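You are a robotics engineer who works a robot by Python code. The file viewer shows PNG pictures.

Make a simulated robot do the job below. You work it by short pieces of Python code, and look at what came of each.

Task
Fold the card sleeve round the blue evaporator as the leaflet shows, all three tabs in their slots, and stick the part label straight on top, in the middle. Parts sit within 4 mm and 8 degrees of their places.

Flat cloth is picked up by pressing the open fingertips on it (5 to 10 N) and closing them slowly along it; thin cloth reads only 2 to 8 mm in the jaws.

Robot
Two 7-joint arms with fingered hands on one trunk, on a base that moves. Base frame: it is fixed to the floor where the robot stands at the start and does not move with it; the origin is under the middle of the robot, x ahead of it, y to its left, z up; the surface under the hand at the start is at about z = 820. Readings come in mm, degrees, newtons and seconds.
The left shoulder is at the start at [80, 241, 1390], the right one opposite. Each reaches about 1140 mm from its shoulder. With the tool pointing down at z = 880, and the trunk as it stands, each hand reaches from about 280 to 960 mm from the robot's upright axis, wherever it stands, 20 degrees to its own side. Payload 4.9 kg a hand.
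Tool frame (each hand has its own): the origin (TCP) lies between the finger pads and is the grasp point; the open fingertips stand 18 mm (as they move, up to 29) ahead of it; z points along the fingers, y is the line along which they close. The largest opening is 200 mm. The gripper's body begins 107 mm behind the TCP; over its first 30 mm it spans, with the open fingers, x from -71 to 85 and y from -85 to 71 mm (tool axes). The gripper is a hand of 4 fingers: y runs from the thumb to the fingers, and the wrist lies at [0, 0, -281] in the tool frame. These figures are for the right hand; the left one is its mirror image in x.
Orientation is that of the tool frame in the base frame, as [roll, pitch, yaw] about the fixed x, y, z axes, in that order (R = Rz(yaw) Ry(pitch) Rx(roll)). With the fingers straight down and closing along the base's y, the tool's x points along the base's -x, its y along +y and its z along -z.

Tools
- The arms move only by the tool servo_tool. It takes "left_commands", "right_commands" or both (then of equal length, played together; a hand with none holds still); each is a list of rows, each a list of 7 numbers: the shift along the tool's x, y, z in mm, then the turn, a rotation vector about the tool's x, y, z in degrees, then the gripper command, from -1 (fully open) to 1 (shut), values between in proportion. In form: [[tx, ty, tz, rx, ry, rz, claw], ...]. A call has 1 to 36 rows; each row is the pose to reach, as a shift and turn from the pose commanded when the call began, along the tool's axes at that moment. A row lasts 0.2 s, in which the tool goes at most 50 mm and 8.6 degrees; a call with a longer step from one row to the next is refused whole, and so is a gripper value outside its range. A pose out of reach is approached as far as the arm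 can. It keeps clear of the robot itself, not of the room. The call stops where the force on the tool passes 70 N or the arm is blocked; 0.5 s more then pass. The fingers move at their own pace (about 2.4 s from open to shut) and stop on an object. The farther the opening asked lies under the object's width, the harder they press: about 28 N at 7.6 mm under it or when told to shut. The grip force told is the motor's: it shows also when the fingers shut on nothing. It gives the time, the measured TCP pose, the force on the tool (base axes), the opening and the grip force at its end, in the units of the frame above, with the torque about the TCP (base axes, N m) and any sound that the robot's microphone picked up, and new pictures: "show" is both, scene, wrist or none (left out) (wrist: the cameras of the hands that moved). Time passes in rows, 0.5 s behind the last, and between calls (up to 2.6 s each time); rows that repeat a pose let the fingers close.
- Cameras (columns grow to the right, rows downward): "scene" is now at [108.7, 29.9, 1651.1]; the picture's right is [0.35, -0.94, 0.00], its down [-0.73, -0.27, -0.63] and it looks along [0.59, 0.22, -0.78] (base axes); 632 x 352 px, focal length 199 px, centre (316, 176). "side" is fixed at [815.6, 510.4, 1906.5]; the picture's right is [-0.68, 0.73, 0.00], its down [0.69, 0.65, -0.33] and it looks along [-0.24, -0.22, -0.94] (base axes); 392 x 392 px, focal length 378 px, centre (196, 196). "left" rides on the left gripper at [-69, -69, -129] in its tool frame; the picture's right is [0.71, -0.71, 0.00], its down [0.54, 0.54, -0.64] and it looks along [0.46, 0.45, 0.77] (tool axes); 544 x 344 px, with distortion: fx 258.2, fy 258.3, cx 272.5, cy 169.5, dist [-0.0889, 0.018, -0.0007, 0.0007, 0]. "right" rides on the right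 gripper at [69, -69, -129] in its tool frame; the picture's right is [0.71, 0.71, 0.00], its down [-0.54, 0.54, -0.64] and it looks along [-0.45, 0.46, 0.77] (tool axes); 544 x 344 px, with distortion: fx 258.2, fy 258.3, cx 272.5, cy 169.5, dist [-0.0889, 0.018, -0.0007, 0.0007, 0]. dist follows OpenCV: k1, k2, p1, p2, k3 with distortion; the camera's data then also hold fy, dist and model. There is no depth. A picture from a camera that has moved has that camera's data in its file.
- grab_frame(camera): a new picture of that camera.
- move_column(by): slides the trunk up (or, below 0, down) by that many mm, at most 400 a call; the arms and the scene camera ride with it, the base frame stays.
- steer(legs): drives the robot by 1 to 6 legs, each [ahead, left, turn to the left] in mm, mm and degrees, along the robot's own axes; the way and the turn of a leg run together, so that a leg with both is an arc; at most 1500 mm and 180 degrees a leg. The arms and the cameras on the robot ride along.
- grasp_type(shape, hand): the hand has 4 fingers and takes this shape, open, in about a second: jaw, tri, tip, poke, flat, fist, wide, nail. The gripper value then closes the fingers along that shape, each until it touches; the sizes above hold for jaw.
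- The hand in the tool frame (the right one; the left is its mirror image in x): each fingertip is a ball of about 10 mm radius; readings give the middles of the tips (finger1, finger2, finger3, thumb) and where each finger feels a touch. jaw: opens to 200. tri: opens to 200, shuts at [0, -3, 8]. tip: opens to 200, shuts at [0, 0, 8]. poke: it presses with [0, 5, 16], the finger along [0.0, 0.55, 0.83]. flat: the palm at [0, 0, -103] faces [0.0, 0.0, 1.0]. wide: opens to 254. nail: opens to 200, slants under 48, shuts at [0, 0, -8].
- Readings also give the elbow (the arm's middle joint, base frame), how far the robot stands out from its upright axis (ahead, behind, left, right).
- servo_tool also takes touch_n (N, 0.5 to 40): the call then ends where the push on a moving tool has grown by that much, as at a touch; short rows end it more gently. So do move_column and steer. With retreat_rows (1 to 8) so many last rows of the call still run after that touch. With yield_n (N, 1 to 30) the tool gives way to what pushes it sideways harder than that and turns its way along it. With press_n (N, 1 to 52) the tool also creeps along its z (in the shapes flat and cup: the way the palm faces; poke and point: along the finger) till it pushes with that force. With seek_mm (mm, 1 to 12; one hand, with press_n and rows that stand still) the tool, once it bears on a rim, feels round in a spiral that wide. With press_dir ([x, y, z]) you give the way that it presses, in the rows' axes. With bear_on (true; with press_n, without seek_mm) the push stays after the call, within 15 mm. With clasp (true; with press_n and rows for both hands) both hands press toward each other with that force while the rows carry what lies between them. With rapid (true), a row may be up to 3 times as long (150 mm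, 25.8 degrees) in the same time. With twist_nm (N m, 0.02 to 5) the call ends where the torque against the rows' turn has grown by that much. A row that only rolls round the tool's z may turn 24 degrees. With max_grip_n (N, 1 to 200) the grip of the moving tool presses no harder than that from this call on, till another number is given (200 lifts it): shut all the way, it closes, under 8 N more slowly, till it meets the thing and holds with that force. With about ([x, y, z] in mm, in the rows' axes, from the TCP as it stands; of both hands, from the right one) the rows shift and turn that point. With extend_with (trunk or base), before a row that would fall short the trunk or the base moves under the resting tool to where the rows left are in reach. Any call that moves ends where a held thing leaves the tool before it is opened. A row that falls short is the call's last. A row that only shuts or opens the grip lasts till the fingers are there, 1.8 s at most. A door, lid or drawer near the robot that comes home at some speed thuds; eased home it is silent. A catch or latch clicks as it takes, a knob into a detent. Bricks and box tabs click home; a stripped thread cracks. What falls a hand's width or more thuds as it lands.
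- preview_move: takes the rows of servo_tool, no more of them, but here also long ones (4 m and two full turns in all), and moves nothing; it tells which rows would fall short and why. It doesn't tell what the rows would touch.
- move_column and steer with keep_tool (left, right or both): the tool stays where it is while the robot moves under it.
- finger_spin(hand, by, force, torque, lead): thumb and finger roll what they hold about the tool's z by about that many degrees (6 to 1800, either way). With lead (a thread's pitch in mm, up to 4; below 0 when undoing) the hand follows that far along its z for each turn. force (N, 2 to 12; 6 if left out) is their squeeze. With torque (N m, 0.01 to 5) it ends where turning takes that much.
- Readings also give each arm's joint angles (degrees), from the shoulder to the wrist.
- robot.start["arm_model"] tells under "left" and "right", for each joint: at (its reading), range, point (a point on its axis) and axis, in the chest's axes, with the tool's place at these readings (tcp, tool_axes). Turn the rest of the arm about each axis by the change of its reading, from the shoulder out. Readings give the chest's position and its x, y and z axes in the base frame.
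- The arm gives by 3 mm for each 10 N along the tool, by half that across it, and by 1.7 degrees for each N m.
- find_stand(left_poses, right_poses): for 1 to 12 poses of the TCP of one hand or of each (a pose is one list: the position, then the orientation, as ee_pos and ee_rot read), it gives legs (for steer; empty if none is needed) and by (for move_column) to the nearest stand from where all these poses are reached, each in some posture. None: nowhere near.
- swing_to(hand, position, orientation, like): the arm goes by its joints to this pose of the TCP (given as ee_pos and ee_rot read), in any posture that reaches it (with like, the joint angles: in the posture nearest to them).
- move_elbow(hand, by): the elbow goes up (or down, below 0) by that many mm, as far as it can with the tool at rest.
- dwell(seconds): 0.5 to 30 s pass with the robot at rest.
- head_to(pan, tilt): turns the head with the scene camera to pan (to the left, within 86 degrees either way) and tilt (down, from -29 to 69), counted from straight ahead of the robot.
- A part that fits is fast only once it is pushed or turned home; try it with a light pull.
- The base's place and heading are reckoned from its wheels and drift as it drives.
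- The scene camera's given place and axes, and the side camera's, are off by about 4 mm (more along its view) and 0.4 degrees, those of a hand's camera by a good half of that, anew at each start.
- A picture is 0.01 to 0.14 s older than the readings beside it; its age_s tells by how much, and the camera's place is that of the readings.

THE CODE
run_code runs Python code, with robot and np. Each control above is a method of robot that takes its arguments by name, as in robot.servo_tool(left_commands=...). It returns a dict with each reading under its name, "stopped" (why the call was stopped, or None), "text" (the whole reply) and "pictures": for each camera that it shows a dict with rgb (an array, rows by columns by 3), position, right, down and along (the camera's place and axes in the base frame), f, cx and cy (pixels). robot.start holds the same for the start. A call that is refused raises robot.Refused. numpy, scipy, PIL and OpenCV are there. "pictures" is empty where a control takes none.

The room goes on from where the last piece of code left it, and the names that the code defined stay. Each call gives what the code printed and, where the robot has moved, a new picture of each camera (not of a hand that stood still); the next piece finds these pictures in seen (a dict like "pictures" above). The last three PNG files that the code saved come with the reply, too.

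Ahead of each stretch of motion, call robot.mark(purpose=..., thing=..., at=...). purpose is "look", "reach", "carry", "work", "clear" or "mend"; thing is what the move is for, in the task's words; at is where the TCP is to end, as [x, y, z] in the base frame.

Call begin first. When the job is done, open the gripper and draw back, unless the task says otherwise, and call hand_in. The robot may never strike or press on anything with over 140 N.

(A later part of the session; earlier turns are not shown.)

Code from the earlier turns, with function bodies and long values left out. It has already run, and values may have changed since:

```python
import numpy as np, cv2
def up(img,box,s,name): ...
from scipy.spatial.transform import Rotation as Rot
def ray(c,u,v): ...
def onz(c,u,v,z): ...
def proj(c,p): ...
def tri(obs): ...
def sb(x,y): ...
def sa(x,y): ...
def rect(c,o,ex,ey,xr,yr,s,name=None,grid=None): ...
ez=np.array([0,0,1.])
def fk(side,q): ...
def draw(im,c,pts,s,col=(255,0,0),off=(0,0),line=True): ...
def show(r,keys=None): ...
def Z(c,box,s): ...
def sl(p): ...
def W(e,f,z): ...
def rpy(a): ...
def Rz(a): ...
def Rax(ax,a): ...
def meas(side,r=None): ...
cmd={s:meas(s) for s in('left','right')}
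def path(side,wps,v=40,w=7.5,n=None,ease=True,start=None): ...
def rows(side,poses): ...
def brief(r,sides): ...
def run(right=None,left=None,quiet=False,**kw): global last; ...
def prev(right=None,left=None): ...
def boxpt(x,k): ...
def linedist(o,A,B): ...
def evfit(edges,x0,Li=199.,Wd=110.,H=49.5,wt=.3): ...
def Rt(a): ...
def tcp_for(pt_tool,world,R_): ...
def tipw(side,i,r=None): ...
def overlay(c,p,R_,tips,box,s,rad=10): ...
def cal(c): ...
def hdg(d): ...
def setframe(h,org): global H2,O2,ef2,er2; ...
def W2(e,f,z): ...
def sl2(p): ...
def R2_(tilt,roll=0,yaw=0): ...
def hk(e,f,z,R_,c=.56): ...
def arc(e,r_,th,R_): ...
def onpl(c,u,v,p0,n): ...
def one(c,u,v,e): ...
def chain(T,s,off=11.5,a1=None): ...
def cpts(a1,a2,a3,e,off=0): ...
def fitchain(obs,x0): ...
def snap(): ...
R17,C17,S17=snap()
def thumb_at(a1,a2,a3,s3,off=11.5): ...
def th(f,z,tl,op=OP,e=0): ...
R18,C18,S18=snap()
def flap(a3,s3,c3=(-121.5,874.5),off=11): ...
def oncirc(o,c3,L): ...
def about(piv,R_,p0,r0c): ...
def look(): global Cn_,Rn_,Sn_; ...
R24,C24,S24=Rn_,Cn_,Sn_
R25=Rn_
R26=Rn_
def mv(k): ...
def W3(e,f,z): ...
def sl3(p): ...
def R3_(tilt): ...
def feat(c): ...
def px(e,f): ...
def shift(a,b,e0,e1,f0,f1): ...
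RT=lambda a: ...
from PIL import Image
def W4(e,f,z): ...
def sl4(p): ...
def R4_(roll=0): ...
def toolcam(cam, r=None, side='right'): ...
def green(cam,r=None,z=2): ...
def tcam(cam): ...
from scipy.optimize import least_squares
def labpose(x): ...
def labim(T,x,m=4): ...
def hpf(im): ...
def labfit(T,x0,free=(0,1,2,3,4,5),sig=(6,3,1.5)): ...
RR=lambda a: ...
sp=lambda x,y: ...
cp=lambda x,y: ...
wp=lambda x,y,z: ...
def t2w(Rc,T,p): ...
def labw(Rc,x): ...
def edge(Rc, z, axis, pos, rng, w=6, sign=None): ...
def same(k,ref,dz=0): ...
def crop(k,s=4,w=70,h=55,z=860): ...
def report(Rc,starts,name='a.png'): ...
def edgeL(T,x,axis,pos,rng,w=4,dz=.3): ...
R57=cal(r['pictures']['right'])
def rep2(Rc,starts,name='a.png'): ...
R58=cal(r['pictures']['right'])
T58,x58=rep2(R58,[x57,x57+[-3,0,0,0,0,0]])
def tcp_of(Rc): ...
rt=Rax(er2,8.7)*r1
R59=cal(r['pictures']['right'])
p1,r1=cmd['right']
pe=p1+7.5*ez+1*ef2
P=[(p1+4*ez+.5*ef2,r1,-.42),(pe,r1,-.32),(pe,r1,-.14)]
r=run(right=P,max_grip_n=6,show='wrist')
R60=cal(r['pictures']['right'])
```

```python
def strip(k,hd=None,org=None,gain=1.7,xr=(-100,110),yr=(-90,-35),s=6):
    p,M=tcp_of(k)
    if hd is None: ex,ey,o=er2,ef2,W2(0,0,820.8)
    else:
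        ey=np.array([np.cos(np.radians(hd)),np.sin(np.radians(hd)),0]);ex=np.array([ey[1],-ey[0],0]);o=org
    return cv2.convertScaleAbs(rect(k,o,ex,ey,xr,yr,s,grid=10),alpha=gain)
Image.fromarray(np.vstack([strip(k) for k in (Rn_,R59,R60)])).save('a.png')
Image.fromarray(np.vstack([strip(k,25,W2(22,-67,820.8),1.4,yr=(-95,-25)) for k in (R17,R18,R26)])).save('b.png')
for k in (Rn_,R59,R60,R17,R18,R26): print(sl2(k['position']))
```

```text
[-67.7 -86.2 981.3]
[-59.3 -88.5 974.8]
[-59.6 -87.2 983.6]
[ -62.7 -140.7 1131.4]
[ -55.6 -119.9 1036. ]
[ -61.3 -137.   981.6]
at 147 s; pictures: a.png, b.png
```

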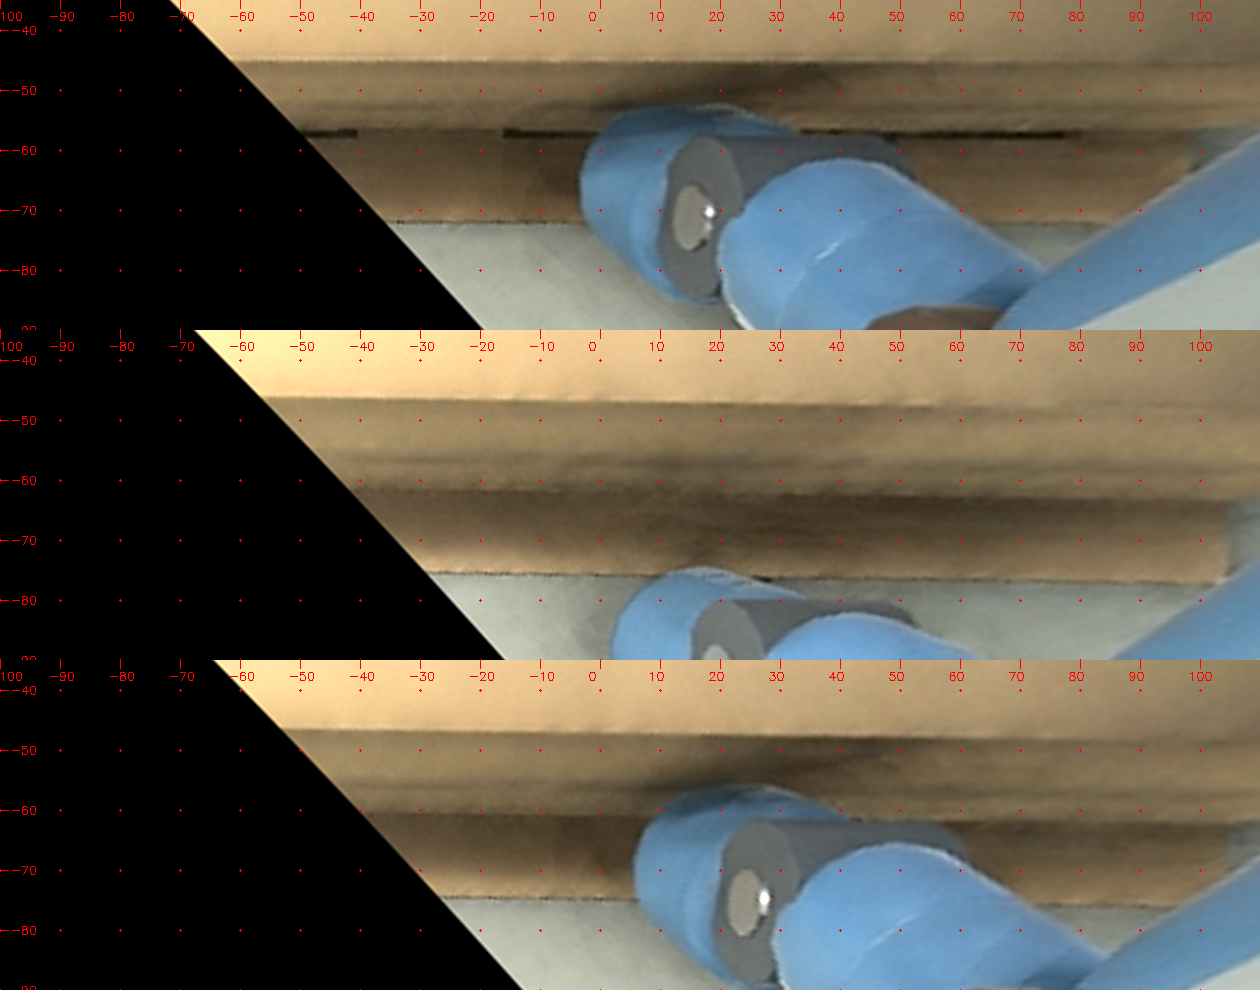

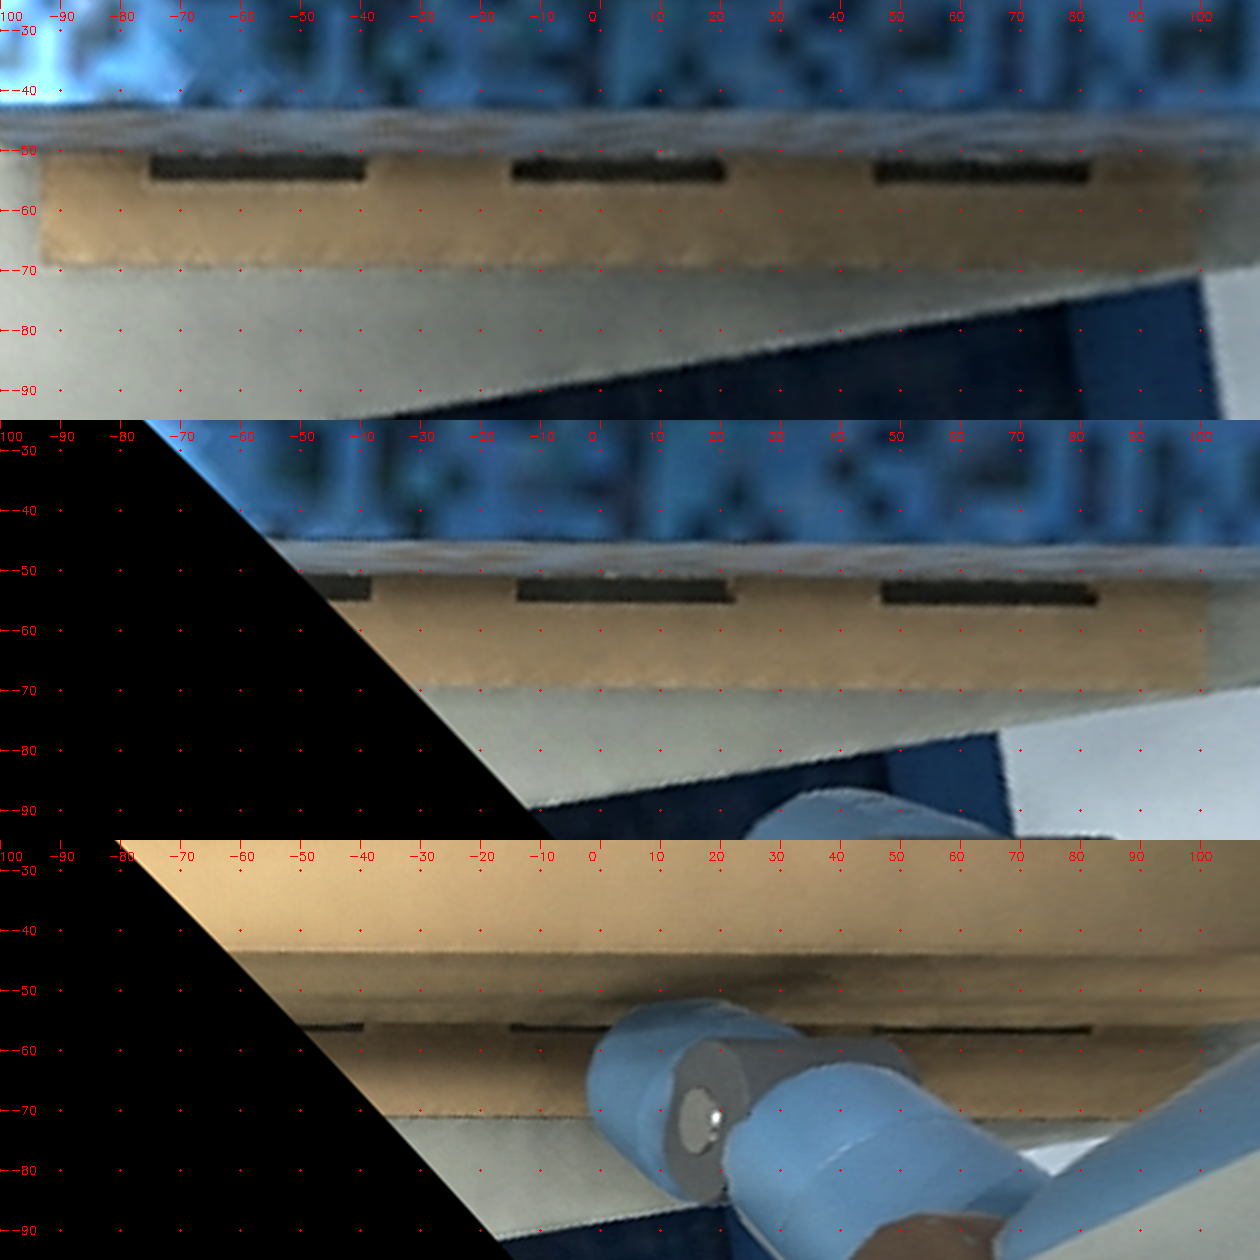

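```python
p1,r1=cmd['right'];pq,rq=p1,r1
piv=tipw('right',1)
pa,ra=about(piv,Rax(er2,-1.2),p1,r1);pb,rb=about(piv,Rax(er2,-2.4),p1,r1)
robot.mark(purpose='work',thing='sleeve tabs',at=[float(x) for x in pb])
r=run(right=[(pa,ra,-.14),(pb,rb,-.14)],show='wrist')
R61=cal(r['pictures']['right'])
print([sl2(tipw('right',i)).round(1).tolist() for i in range(4)])
Image.fromarray(np.vstack([strip(k) for k in (R60,R61)])).save('a.png')
Image.fromarray(R61['rgb']).resize((1360,860),Image.LANCZOS).save('r.png')
```

```text
t 148.0 stopped: None
right pos [711.2  11.1 864.3] sl [ -1.8  85.4 864.3] rot [174.1, -0.3, 127.4] F(r,f,z) [-0.2  1.6  0.5] M [-0.04, 0.04, -0.08] open 116.7 grip 6.0
   tips [[119.7, -0.2, 4.1], [-0.2, 68.0, 7.7], [-122.0, -1.2, 3.1], [0.0, -68.8, 8.1]] q [81.8, 67.0, -121.3, 135.5, 46.9, -83.4, 58.9] elbow [698.2, -418.2, 1194.8]
   | right_touch: [[102.1, -1.1, -23.1], [-0.8, 60.5, 7.5], [-101.4, -1.1, -24.2], [-0.5, -60.6, 8.9]]
   | right joints allow a turn about the tool's z of: [140.0, -270.0]
[[-111.8, -2.0, 860.8], [8.2, 66.0, 863.6], [129.9, -3.5, 860.5], [7.7, -70.0, 849.2]]
at 148 s; pictures: scene, side, a.png, r.png
```

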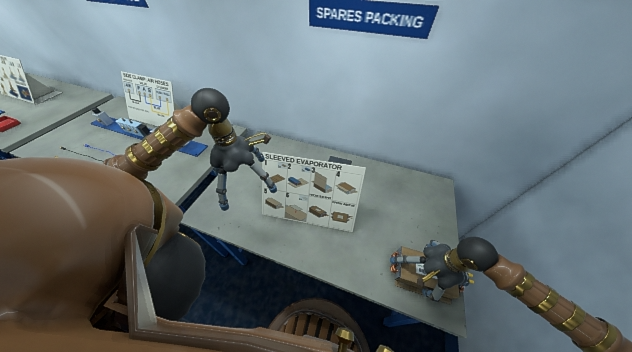

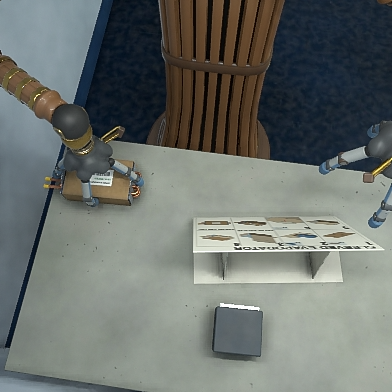

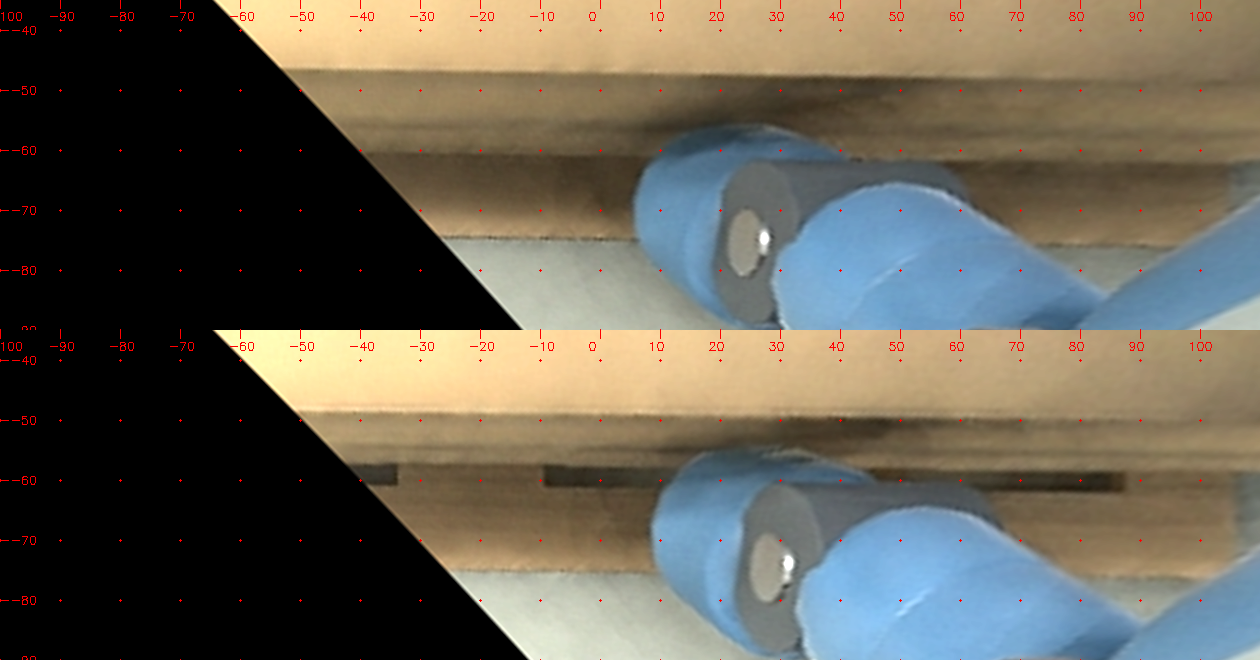

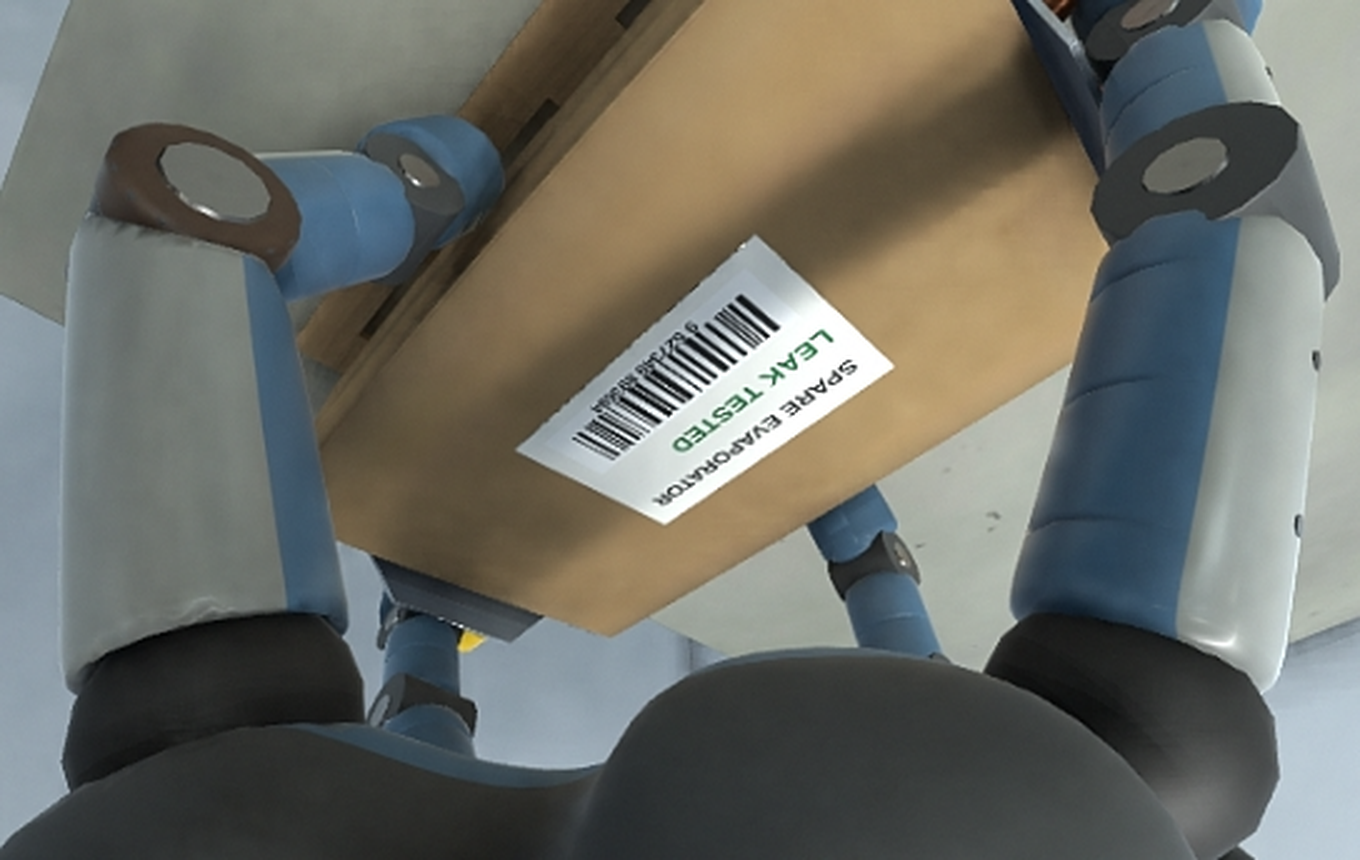

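```python
pc,rc=about(piv,Rax(er2,0.8),pq,rq)
robot.mark(purpose='work',thing='sleeve tabs',at=[float(x) for x in pc])
r=run(right=[(pa,ra,-.14),(pq,rq,-.14),(pc,rc,-.14)],show='wrist')
R62=cal(r['pictures']['right'])
print([sl2(tipw('right',i)).round(1).tolist() for i in range(4)])
Image.fromarray(np.vstack([strip(k) for k in (Rn_,R60,R62)])).save('a.png')
Image.fromarray(R62['rgb']).resize((1360,860),Image.LANCZOS).save('r.png')
```

```text
t 148.9 stopped: None
right pos [712.6  10.7 864. ] sl [ -0.5  86.1 864. ] rot [171.4, -0.5, 127.0] F(r,f,z) [-1.6  0.6  5.3] M [-0.42, 0.29, -0.09] open 116.7 grip 5.8
   tips [[119.7, -0.2, 4.1], [-0.2, 68.0, 7.7], [-121.0, -1.3, 3.4], [0.0, -68.8, 8.1]] q [83.6, 66.8, -123.0, 136.6, 43.3, -81.7, 59.2] elbow [684.8, -431.8, 1192.0]
   | right_touch: [[103.7, -0.2, -24.1], [-0.3, 60.5, 6.1], [-101.8, 0.1, -26.5], [-0.3, -61.2, 8.6]]
   | right joints allow a turn about the tool's z of: [140.0, -270.0]
[[-110.7, -0.1, 861.0], [9.9, 66.8, 866.6], [130.0, -3.4, 859.4], [8.3, -68.4, 845.7]]
at 149 s; pictures: scene, side, a.png, r.png
```

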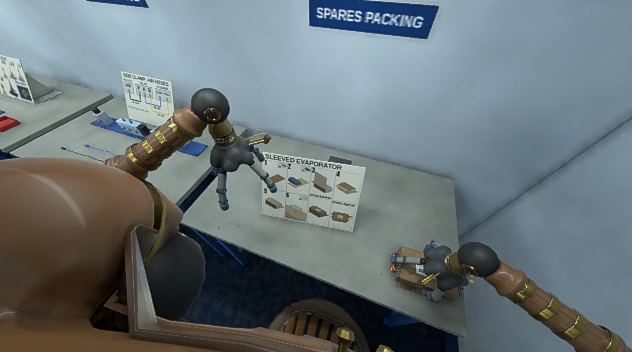

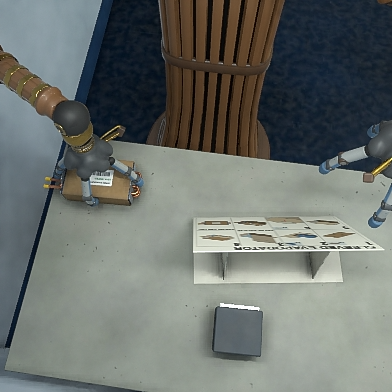

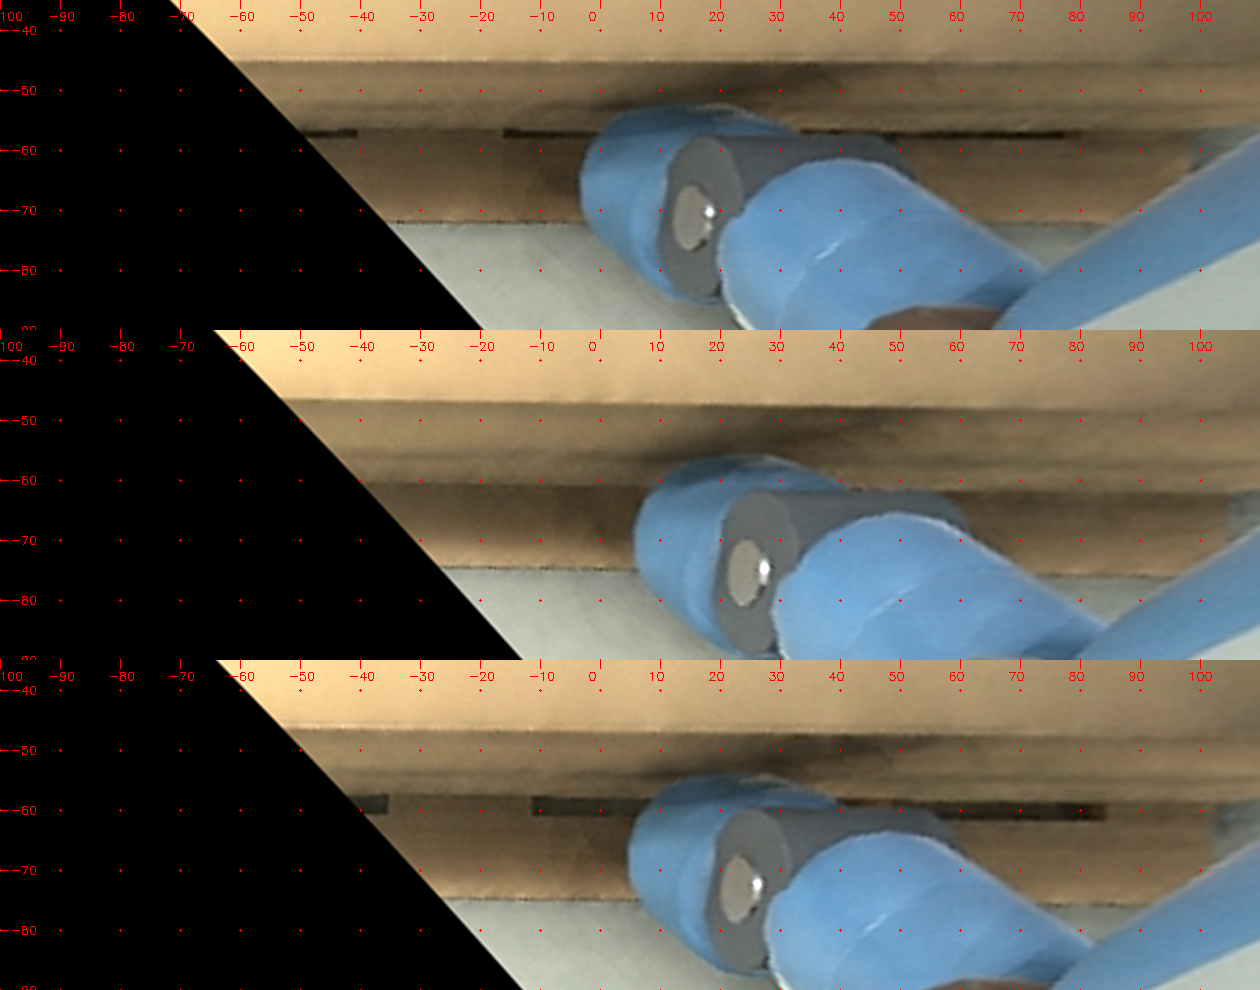

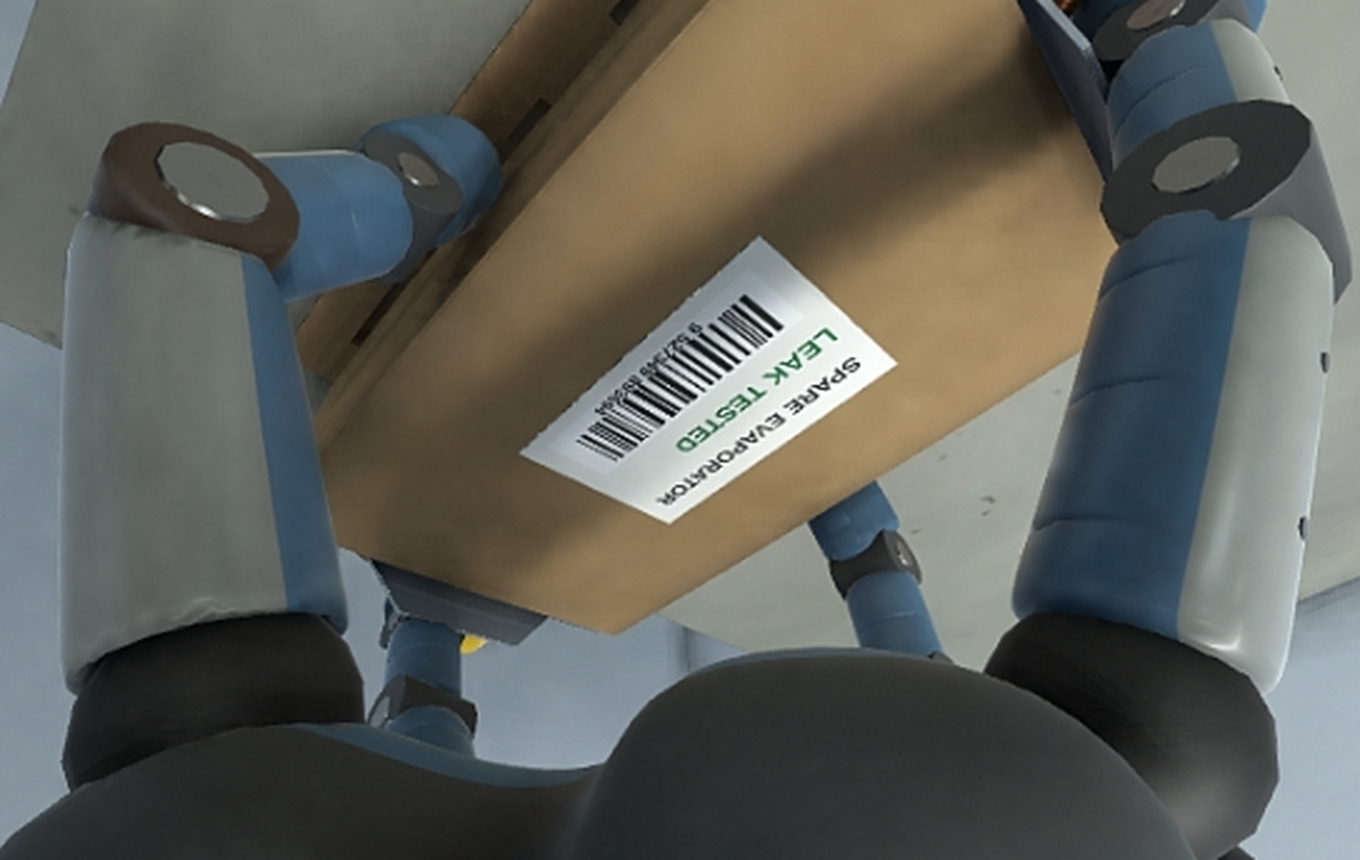

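```python
for nm,k in (('57',R57),('58',R58),('59',R59),('60',R60),('61',R61),('62',R62)):
    T=tcam(k);p,M=tcp_of(k)
    # start from the label lying level at its known place
    c0=M.T@(W2(2.8,-1,877.7)-p);Rl=Rot.from_matrix(np.array([M.T@(-er2),M.T@ef2,M.T@(-ez)]).T).as_rotvec(degrees=True)
    x,q=labfit(T,[-c0[0],c0[1],c0[2],Rl[2],Rl[1],Rl[0]],sig=(10,6,3,1.5));L=np.array(labw(k,x))
    print(nm,q,'centre',L[0].round(1).tolist(),'front-back slope deg',round(np.degrees((L[1,2]+L[2,2]-L[3,2]-L[4,2])/100),2),'tool tilt',round(np.degrees(M[2,1]),1),x.tolist())
    globals()['x'+nm]=x
ims=[cv2.convertScaleAbs(cv2.resize(k['rgb'][0:75,160:290],None,fx=5,fy=5,interpolation=cv2.INTER_CUBIC),alpha=1.8) for k in (Rn_,R60,R61,R62)]
Image.fromarray(np.vstack([np.hstack(ims[:2]),np.hstack(ims[2:])])).save('a.png')
ims=[cv2.convertScaleAbs(cv2.resize(k['rgb'][105:200,100:180],None,fx=7,fy=7,interpolation=cv2.INTER_CUBIC),alpha=1.9) for k in (Rn_,R60,R61,R62)]
Image.fromarray(np.vstack([np.hstack(ims[:2]),np.hstack(ims[2:])])).save('b.png')
up(R18['rgb'],(130,60,544,330),3,'c.png')
```

```text
57 0.26 centre [2.3, 0.1, 878.4] front-back slope deg -0.02 tool tilt 0.1 [-1.57, -0.1, 1.89, -0.63, 0.36, 0.06]
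58 0.28 centre [2.8, -0.9, 877.7] front-back slope deg -0.12 tool tilt 0.2 [-5.44, -0.47, 2.19, -0.31, 0.32, 0.07]
59 0.26 centre [3.7, -2.1, 877.2] front-back slope deg -0.05 tool tilt 8.4 [-4.63, 4.25, -21.86, -0.43, 0.19, 8.36]
60 0.26 centre [3.2, -1.2, 878.0] front-back slope deg -0.08 tool tilt 8.3 [-4.72, 2.84, -14.07, -0.46, 0.21, 8.28]
61 0.26 centre [3.9, -1.2, 880.9] front-back slope deg 2.59 tool tilt 5.9 [-4.3, 1.76, -14.15, -0.4, 0.3, 8.55]
62 0.26 centre [2.8, -1.0, 877.1] front-back slope deg 1.17 tool tilt 8.6 [-4.99, 2.31, -14.3, -0.79, 0.01, 9.84]
at 149 s; pictures: a.png, b.png, c.png
```

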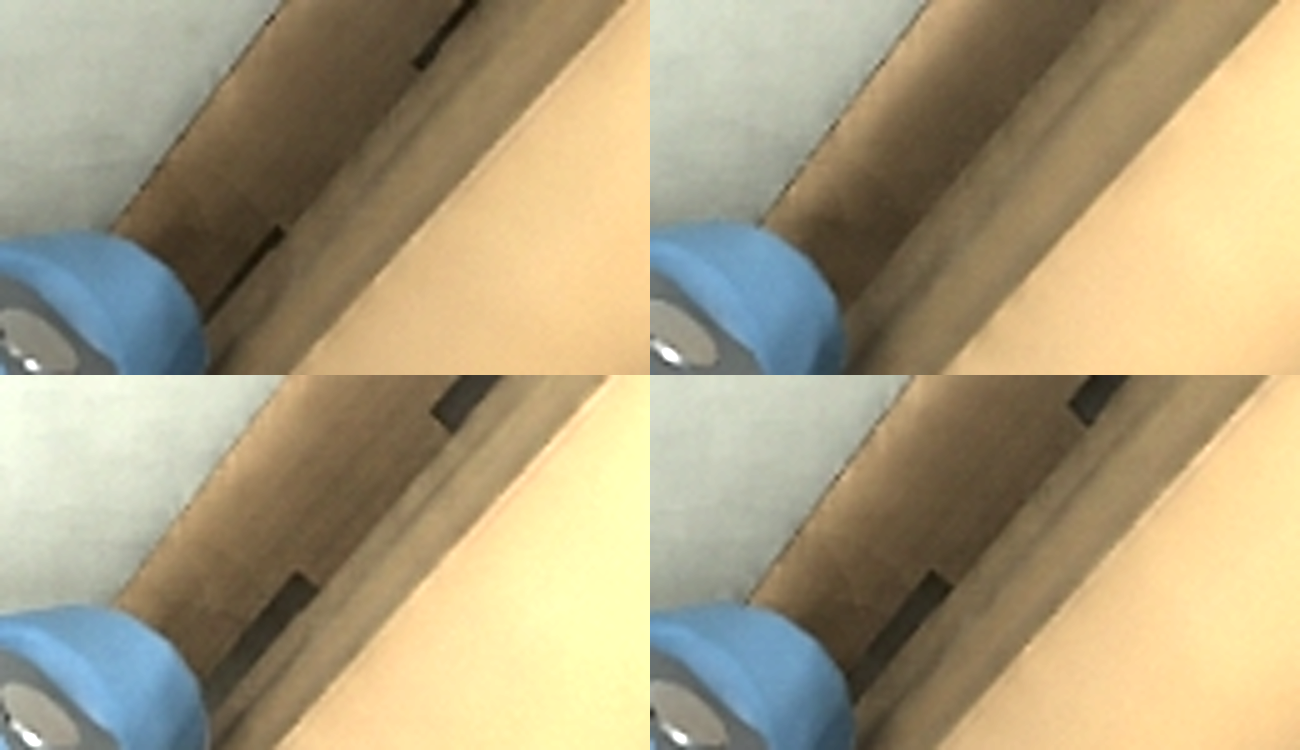

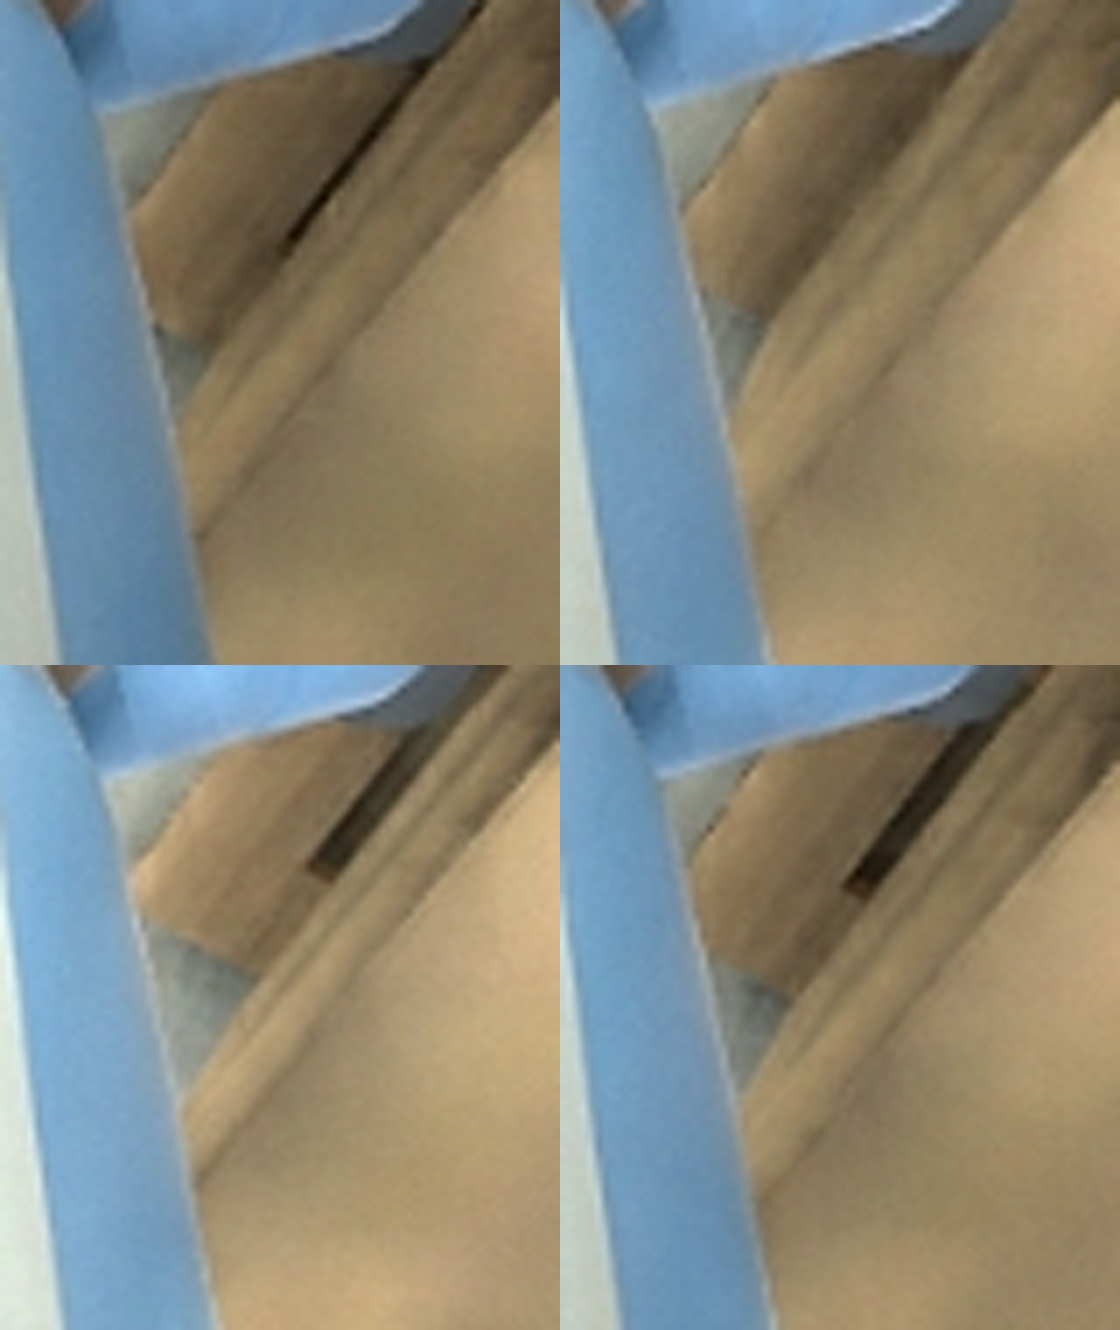

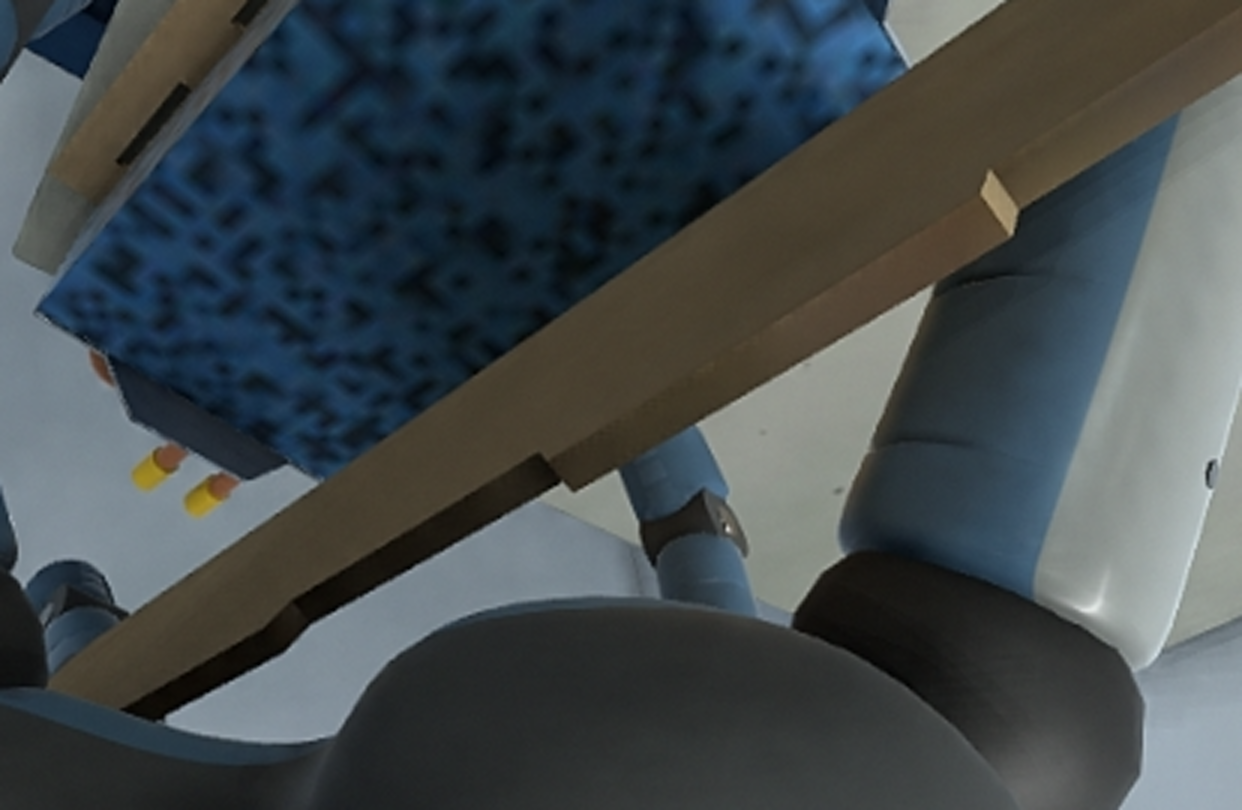

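```python
p1,r1=cmd['right']
RY=Rz(90-0.8)*R2_(0)
pe=W2(9,-1.2,903)
robot.mark(purpose='mend',thing='part label',at=[float(x) for x in pe])
P=[(p1+1.5*ez,r1,-.35),(p1+4*ez,r1,-.42)]
Q=path('right',[(W2(8,-1,903),Rz(8)*R2_(0),-.42),(W2(8.5,-1,906),Rz(50)*R2_(0),.16),(pe,RY,.16)],v=16,w=8,start=P[-1][:2])
n0=[i for i,q in enumerate(Q) if q[0][2]>897][0]
Q=[(p,r_,-.42 if i<n0 else min(.16,-.42+.16*(i-n0+1))) for i,(p,r_,c_) in enumerate(Q)]
P+=Q
for p,r_,c_ in P: print(sl2(p).round(0).tolist(),round(np.degrees((r_*R2_(0).inv()).as_rotvec())[2]),round(c_,2))
pv=robot.preview_move(right_commands=rows('right',P));print(pv['text'][:600])
```

```text
[8.0, -1.0, 863.0] 0 -0.35
[8.0, -1.0, 866.0] 0 -0.42
[8.0, -1.0, 876.0] 1 -0.42
[8.0, -1.0, 895.0] 5 -0.42
[8.0, -1.0, 903.0] 8 -0.26
[8.0, -1.0, 904.0] 16 -0.1
[8.0, -1.0, 905.0] 24 0.06
[8.0, -1.0, 905.0] 32 0.16
[8.0, -1.0, 906.0] 39 0.16
[8.0, -1.0, 906.0] 47 0.16
[9.0, -1.0, 906.0] 55 0.16
[9.0, -1.0, 906.0] 62 0.16
[9.0, -1.0, 905.0] 70 0.16
[9.0, -1.0, 904.0] 78 0.16
[9.0, -1.0, 904.0] 85 0.16
[9.0, -1.0, 903.0] 89 0.16
every row is in reach
right fingertips at the last pose, as now bent (base frame): [[617.0, -62.0, 899.0], [672.0, 65.0, 895.0], [810.0, 83.0, 899.0], [754.0, -44.0, 895.0]]
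at 149 s; pictures: scene, side
```

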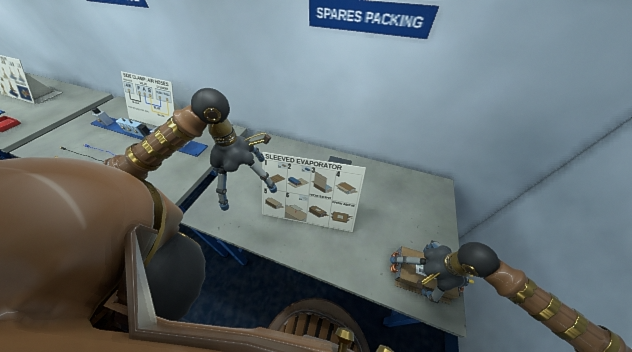

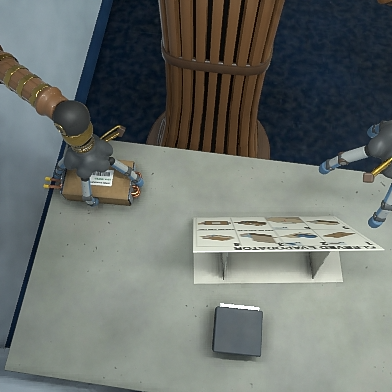

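```python
r=run(right=P,max_grip_n=10,show='wrist')
R63=cal(r['pictures']['right'])
def fitw(k,c=None):
    T=tcam(k);p,M=tcp_of(k);c=W2(2.8,-1,877.7) if c is None else c
    c0=M.T@(c-p);Rl=Rot.from_matrix(np.array([M.T@(-er2),M.T@ef2,M.T@(-ez)]).T).as_rotvec(degrees=True)
    x,q=labfit(T,[-c0[0],c0[1],c0[2],Rl[2],Rl[1],Rl[0]],sig=(10,6,3,1.5));L=np.array(labw(k,x))
    print('fit',q,x.tolist(),'centre',L[0].round(1).tolist(),'slope front-back',round(np.degrees((L[1,2]+L[2,2]-L[3,2]-L[4,2])/100),2),'left-right',round(np.degrees((L[1,2]+L[4,2]-L[3,2]-L[2,2])/152),2))
    return T,x,L
T63,x63,L63=fitw(R63)
o,ex,ey=labpose(x63);rect(T63,o,ex,ey,(-125,135),(-90,90),5,'a.png',grid=10);
Image.fromarray(R63['rgb']).resize((1360,860),Image.LANCZOS).save('r.png')
print([sl2(tipw('right',i)).round(1).tolist() for i in range(4)])
```

```text
t 152.5 stopped: None
right pos [713.2   8.2 904.8] sl [  1.7  84.8 904.8] rot [179.9, -0.3, -143.3] F(r,f,z) [ 2.  -1.9  4.1] M [0.0, 0.07, -0.17] open 77.3 grip 1.3
   tips [[124.1, 0.1, 2.6], [-0.7, 41.9, 4.7], [-132.6, -0.1, -0.5], [0.1, -49.4, 6.7]] q [68.9, 86.7, -122.1, 135.2, 64.1, -70.4, -20.7] elbow [781.9, -372.3, 1341.8]
   | right_touch: [-, [3.8, 38.8, 15.8], -, [-6.1, -52.9, 17.6]]
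   | right joints allow a turn about the tool's z of: [220.0, -170.0]
fit 1.38 [-31.51, -32.72, -61.45, 115.33, -16.82, 54.63] centre [44.6, -34.5, 966.2] slope front-back 8.5 left-right -41.24
[[9.6, -126.7, 902.8], [-30.5, -1.4, 900.2], [13.4, 130.0, 904.6], [60.8, -3.4, 898.0]]
at 152 s; pictures: scene, right, side, a.png, r.png
```

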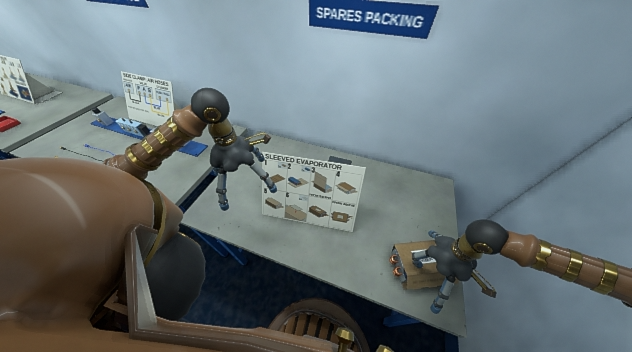

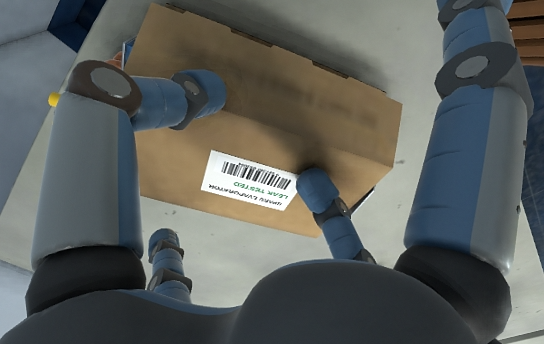

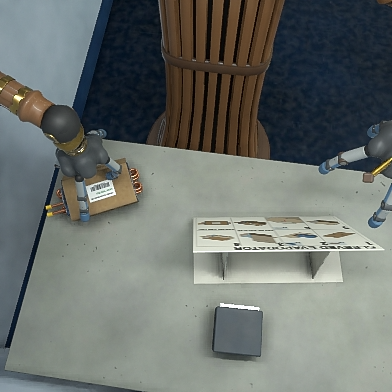

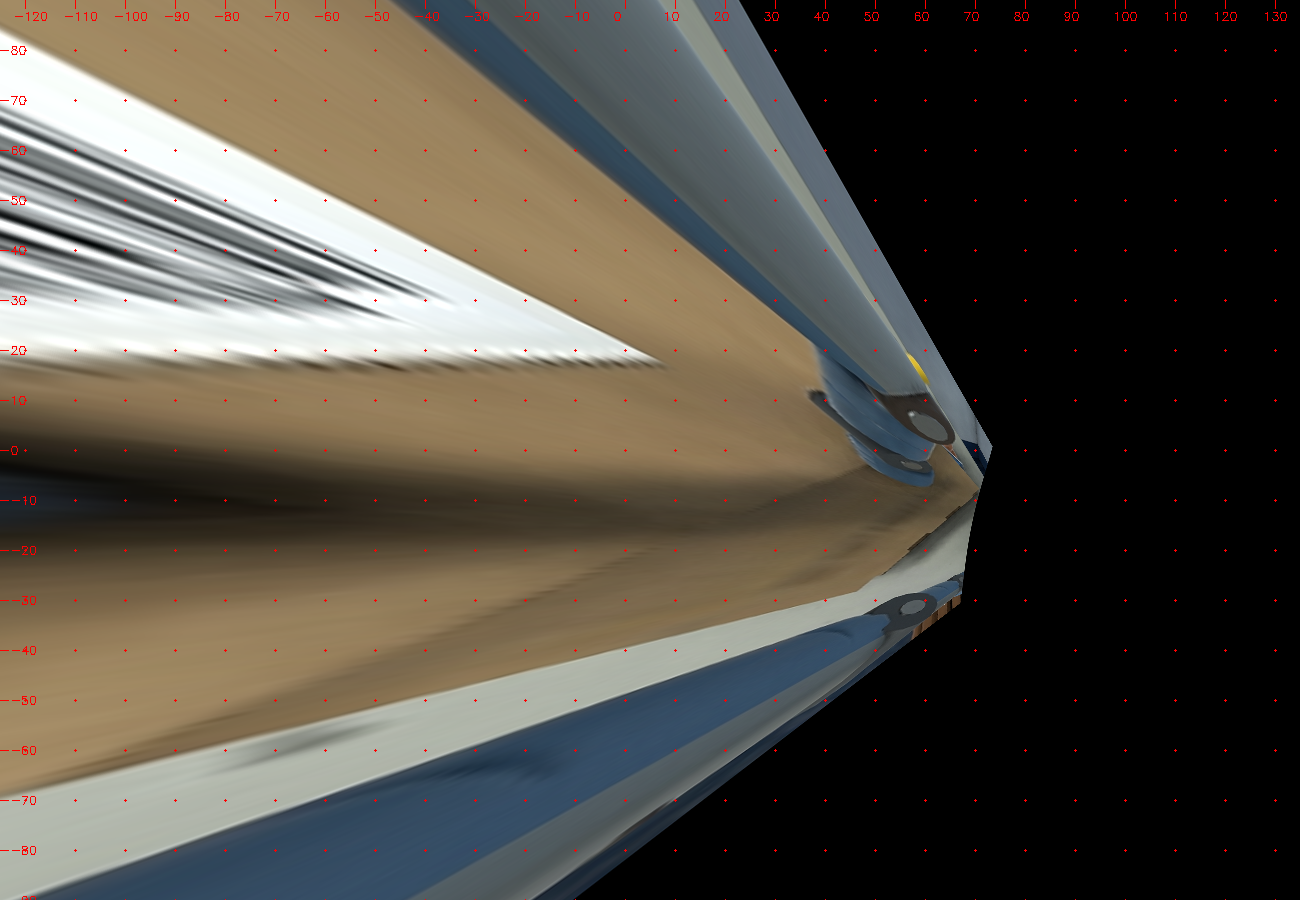

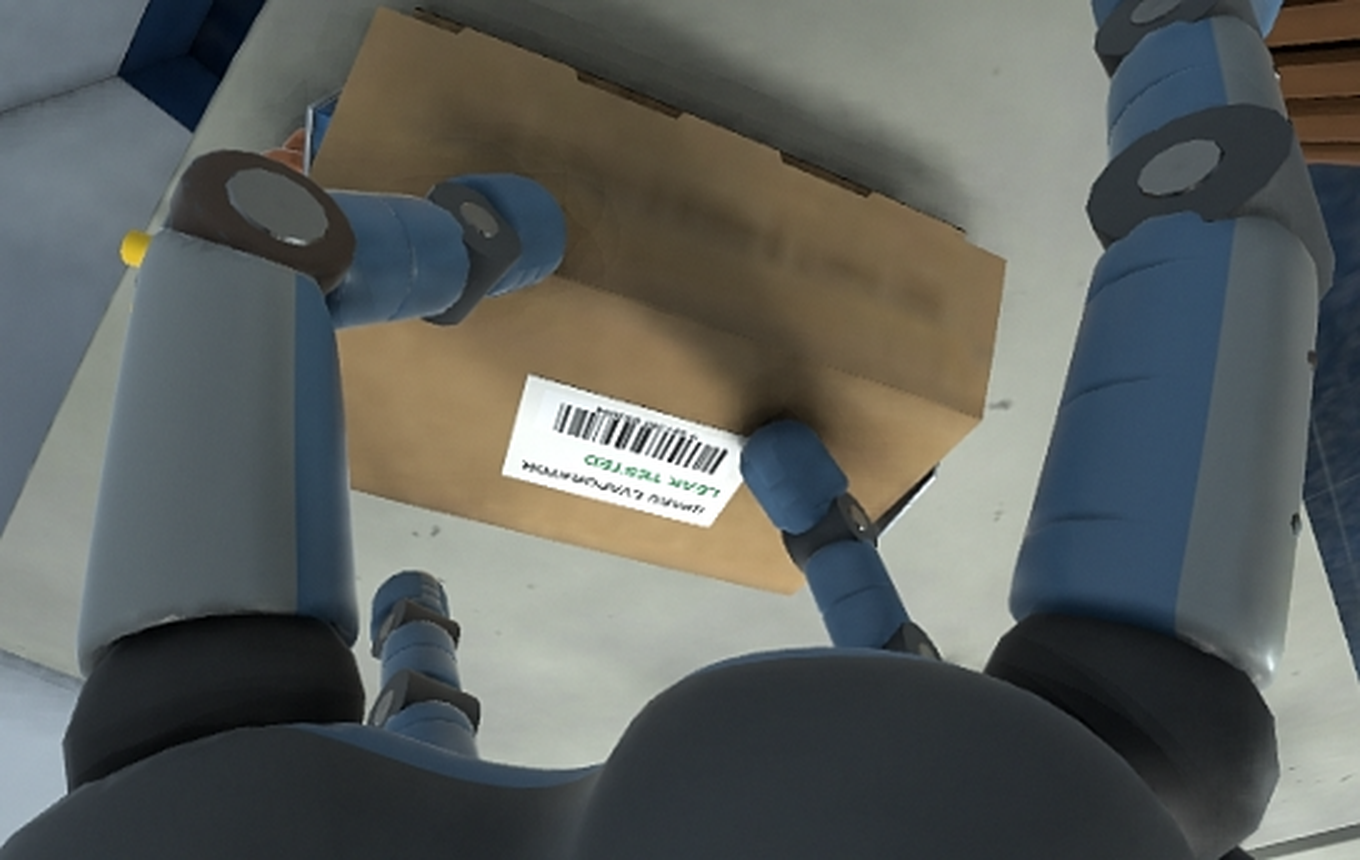

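```python
R63,C63,S63=snap();T63=tcam(R63)
def pnp_label(T,pts,x0):
    # pts: pixel corners FL,FR,BR,BL (None if hidden)
    cs=[(-1,-1),(1,-1),(1,1),(-1,1)]
    def res(x):
        o,ex,ey=labpose(x);out=[]
        for (a,b),q in zip(cs,pts):
            if q is not None: out+=list(proj(T,np.array([o+38*a*ex+25*b*ey]))[0]-np.array(q))
        return out
    s=least_squares(res,x0);return s.x,s.cost
q=lambda u,v:(u/2.5-.5,v/2.5-.5)
best=min((pnp_label(T63,[q(750,437),q(528,374),q(502,474),q(711,527)],[30,0,25,a,b,0]) for a in (60,90) for b in (-15,0,15)),key=lambda a:a[1]);print(best)
x63,qq=labfit(T63,best[0]);print(x63,qq);L=np.array(labw(R63,x63));print(L.round(1).tolist())
o,ex,ey=labpose(x63);rect(T63,o,ex,ey,(-125,135),(-130,90),4,'a.png',grid=10);
up(S63['rgb'],(30,120,165,240),9,'b.png')
up(C63['rgb'],(375,215,510,325),9,'c.png')
```

```text
(array([53.9, 25.2, 31.9, 62.2,  4.8,  1.2]), np.float64(6.824316096246472))
[46.  21.4 21.6 65.5  4.2  6.4] 0.5
[[-9.1, 43.0, 882.8], [-33.8, 5.0, 886.4], [35.7, 35.7, 885.8], [15.6, 81.0, 879.2], [-53.9, 50.3, 879.8]]
at 152 s; pictures: a.png, b.png, c.png
```

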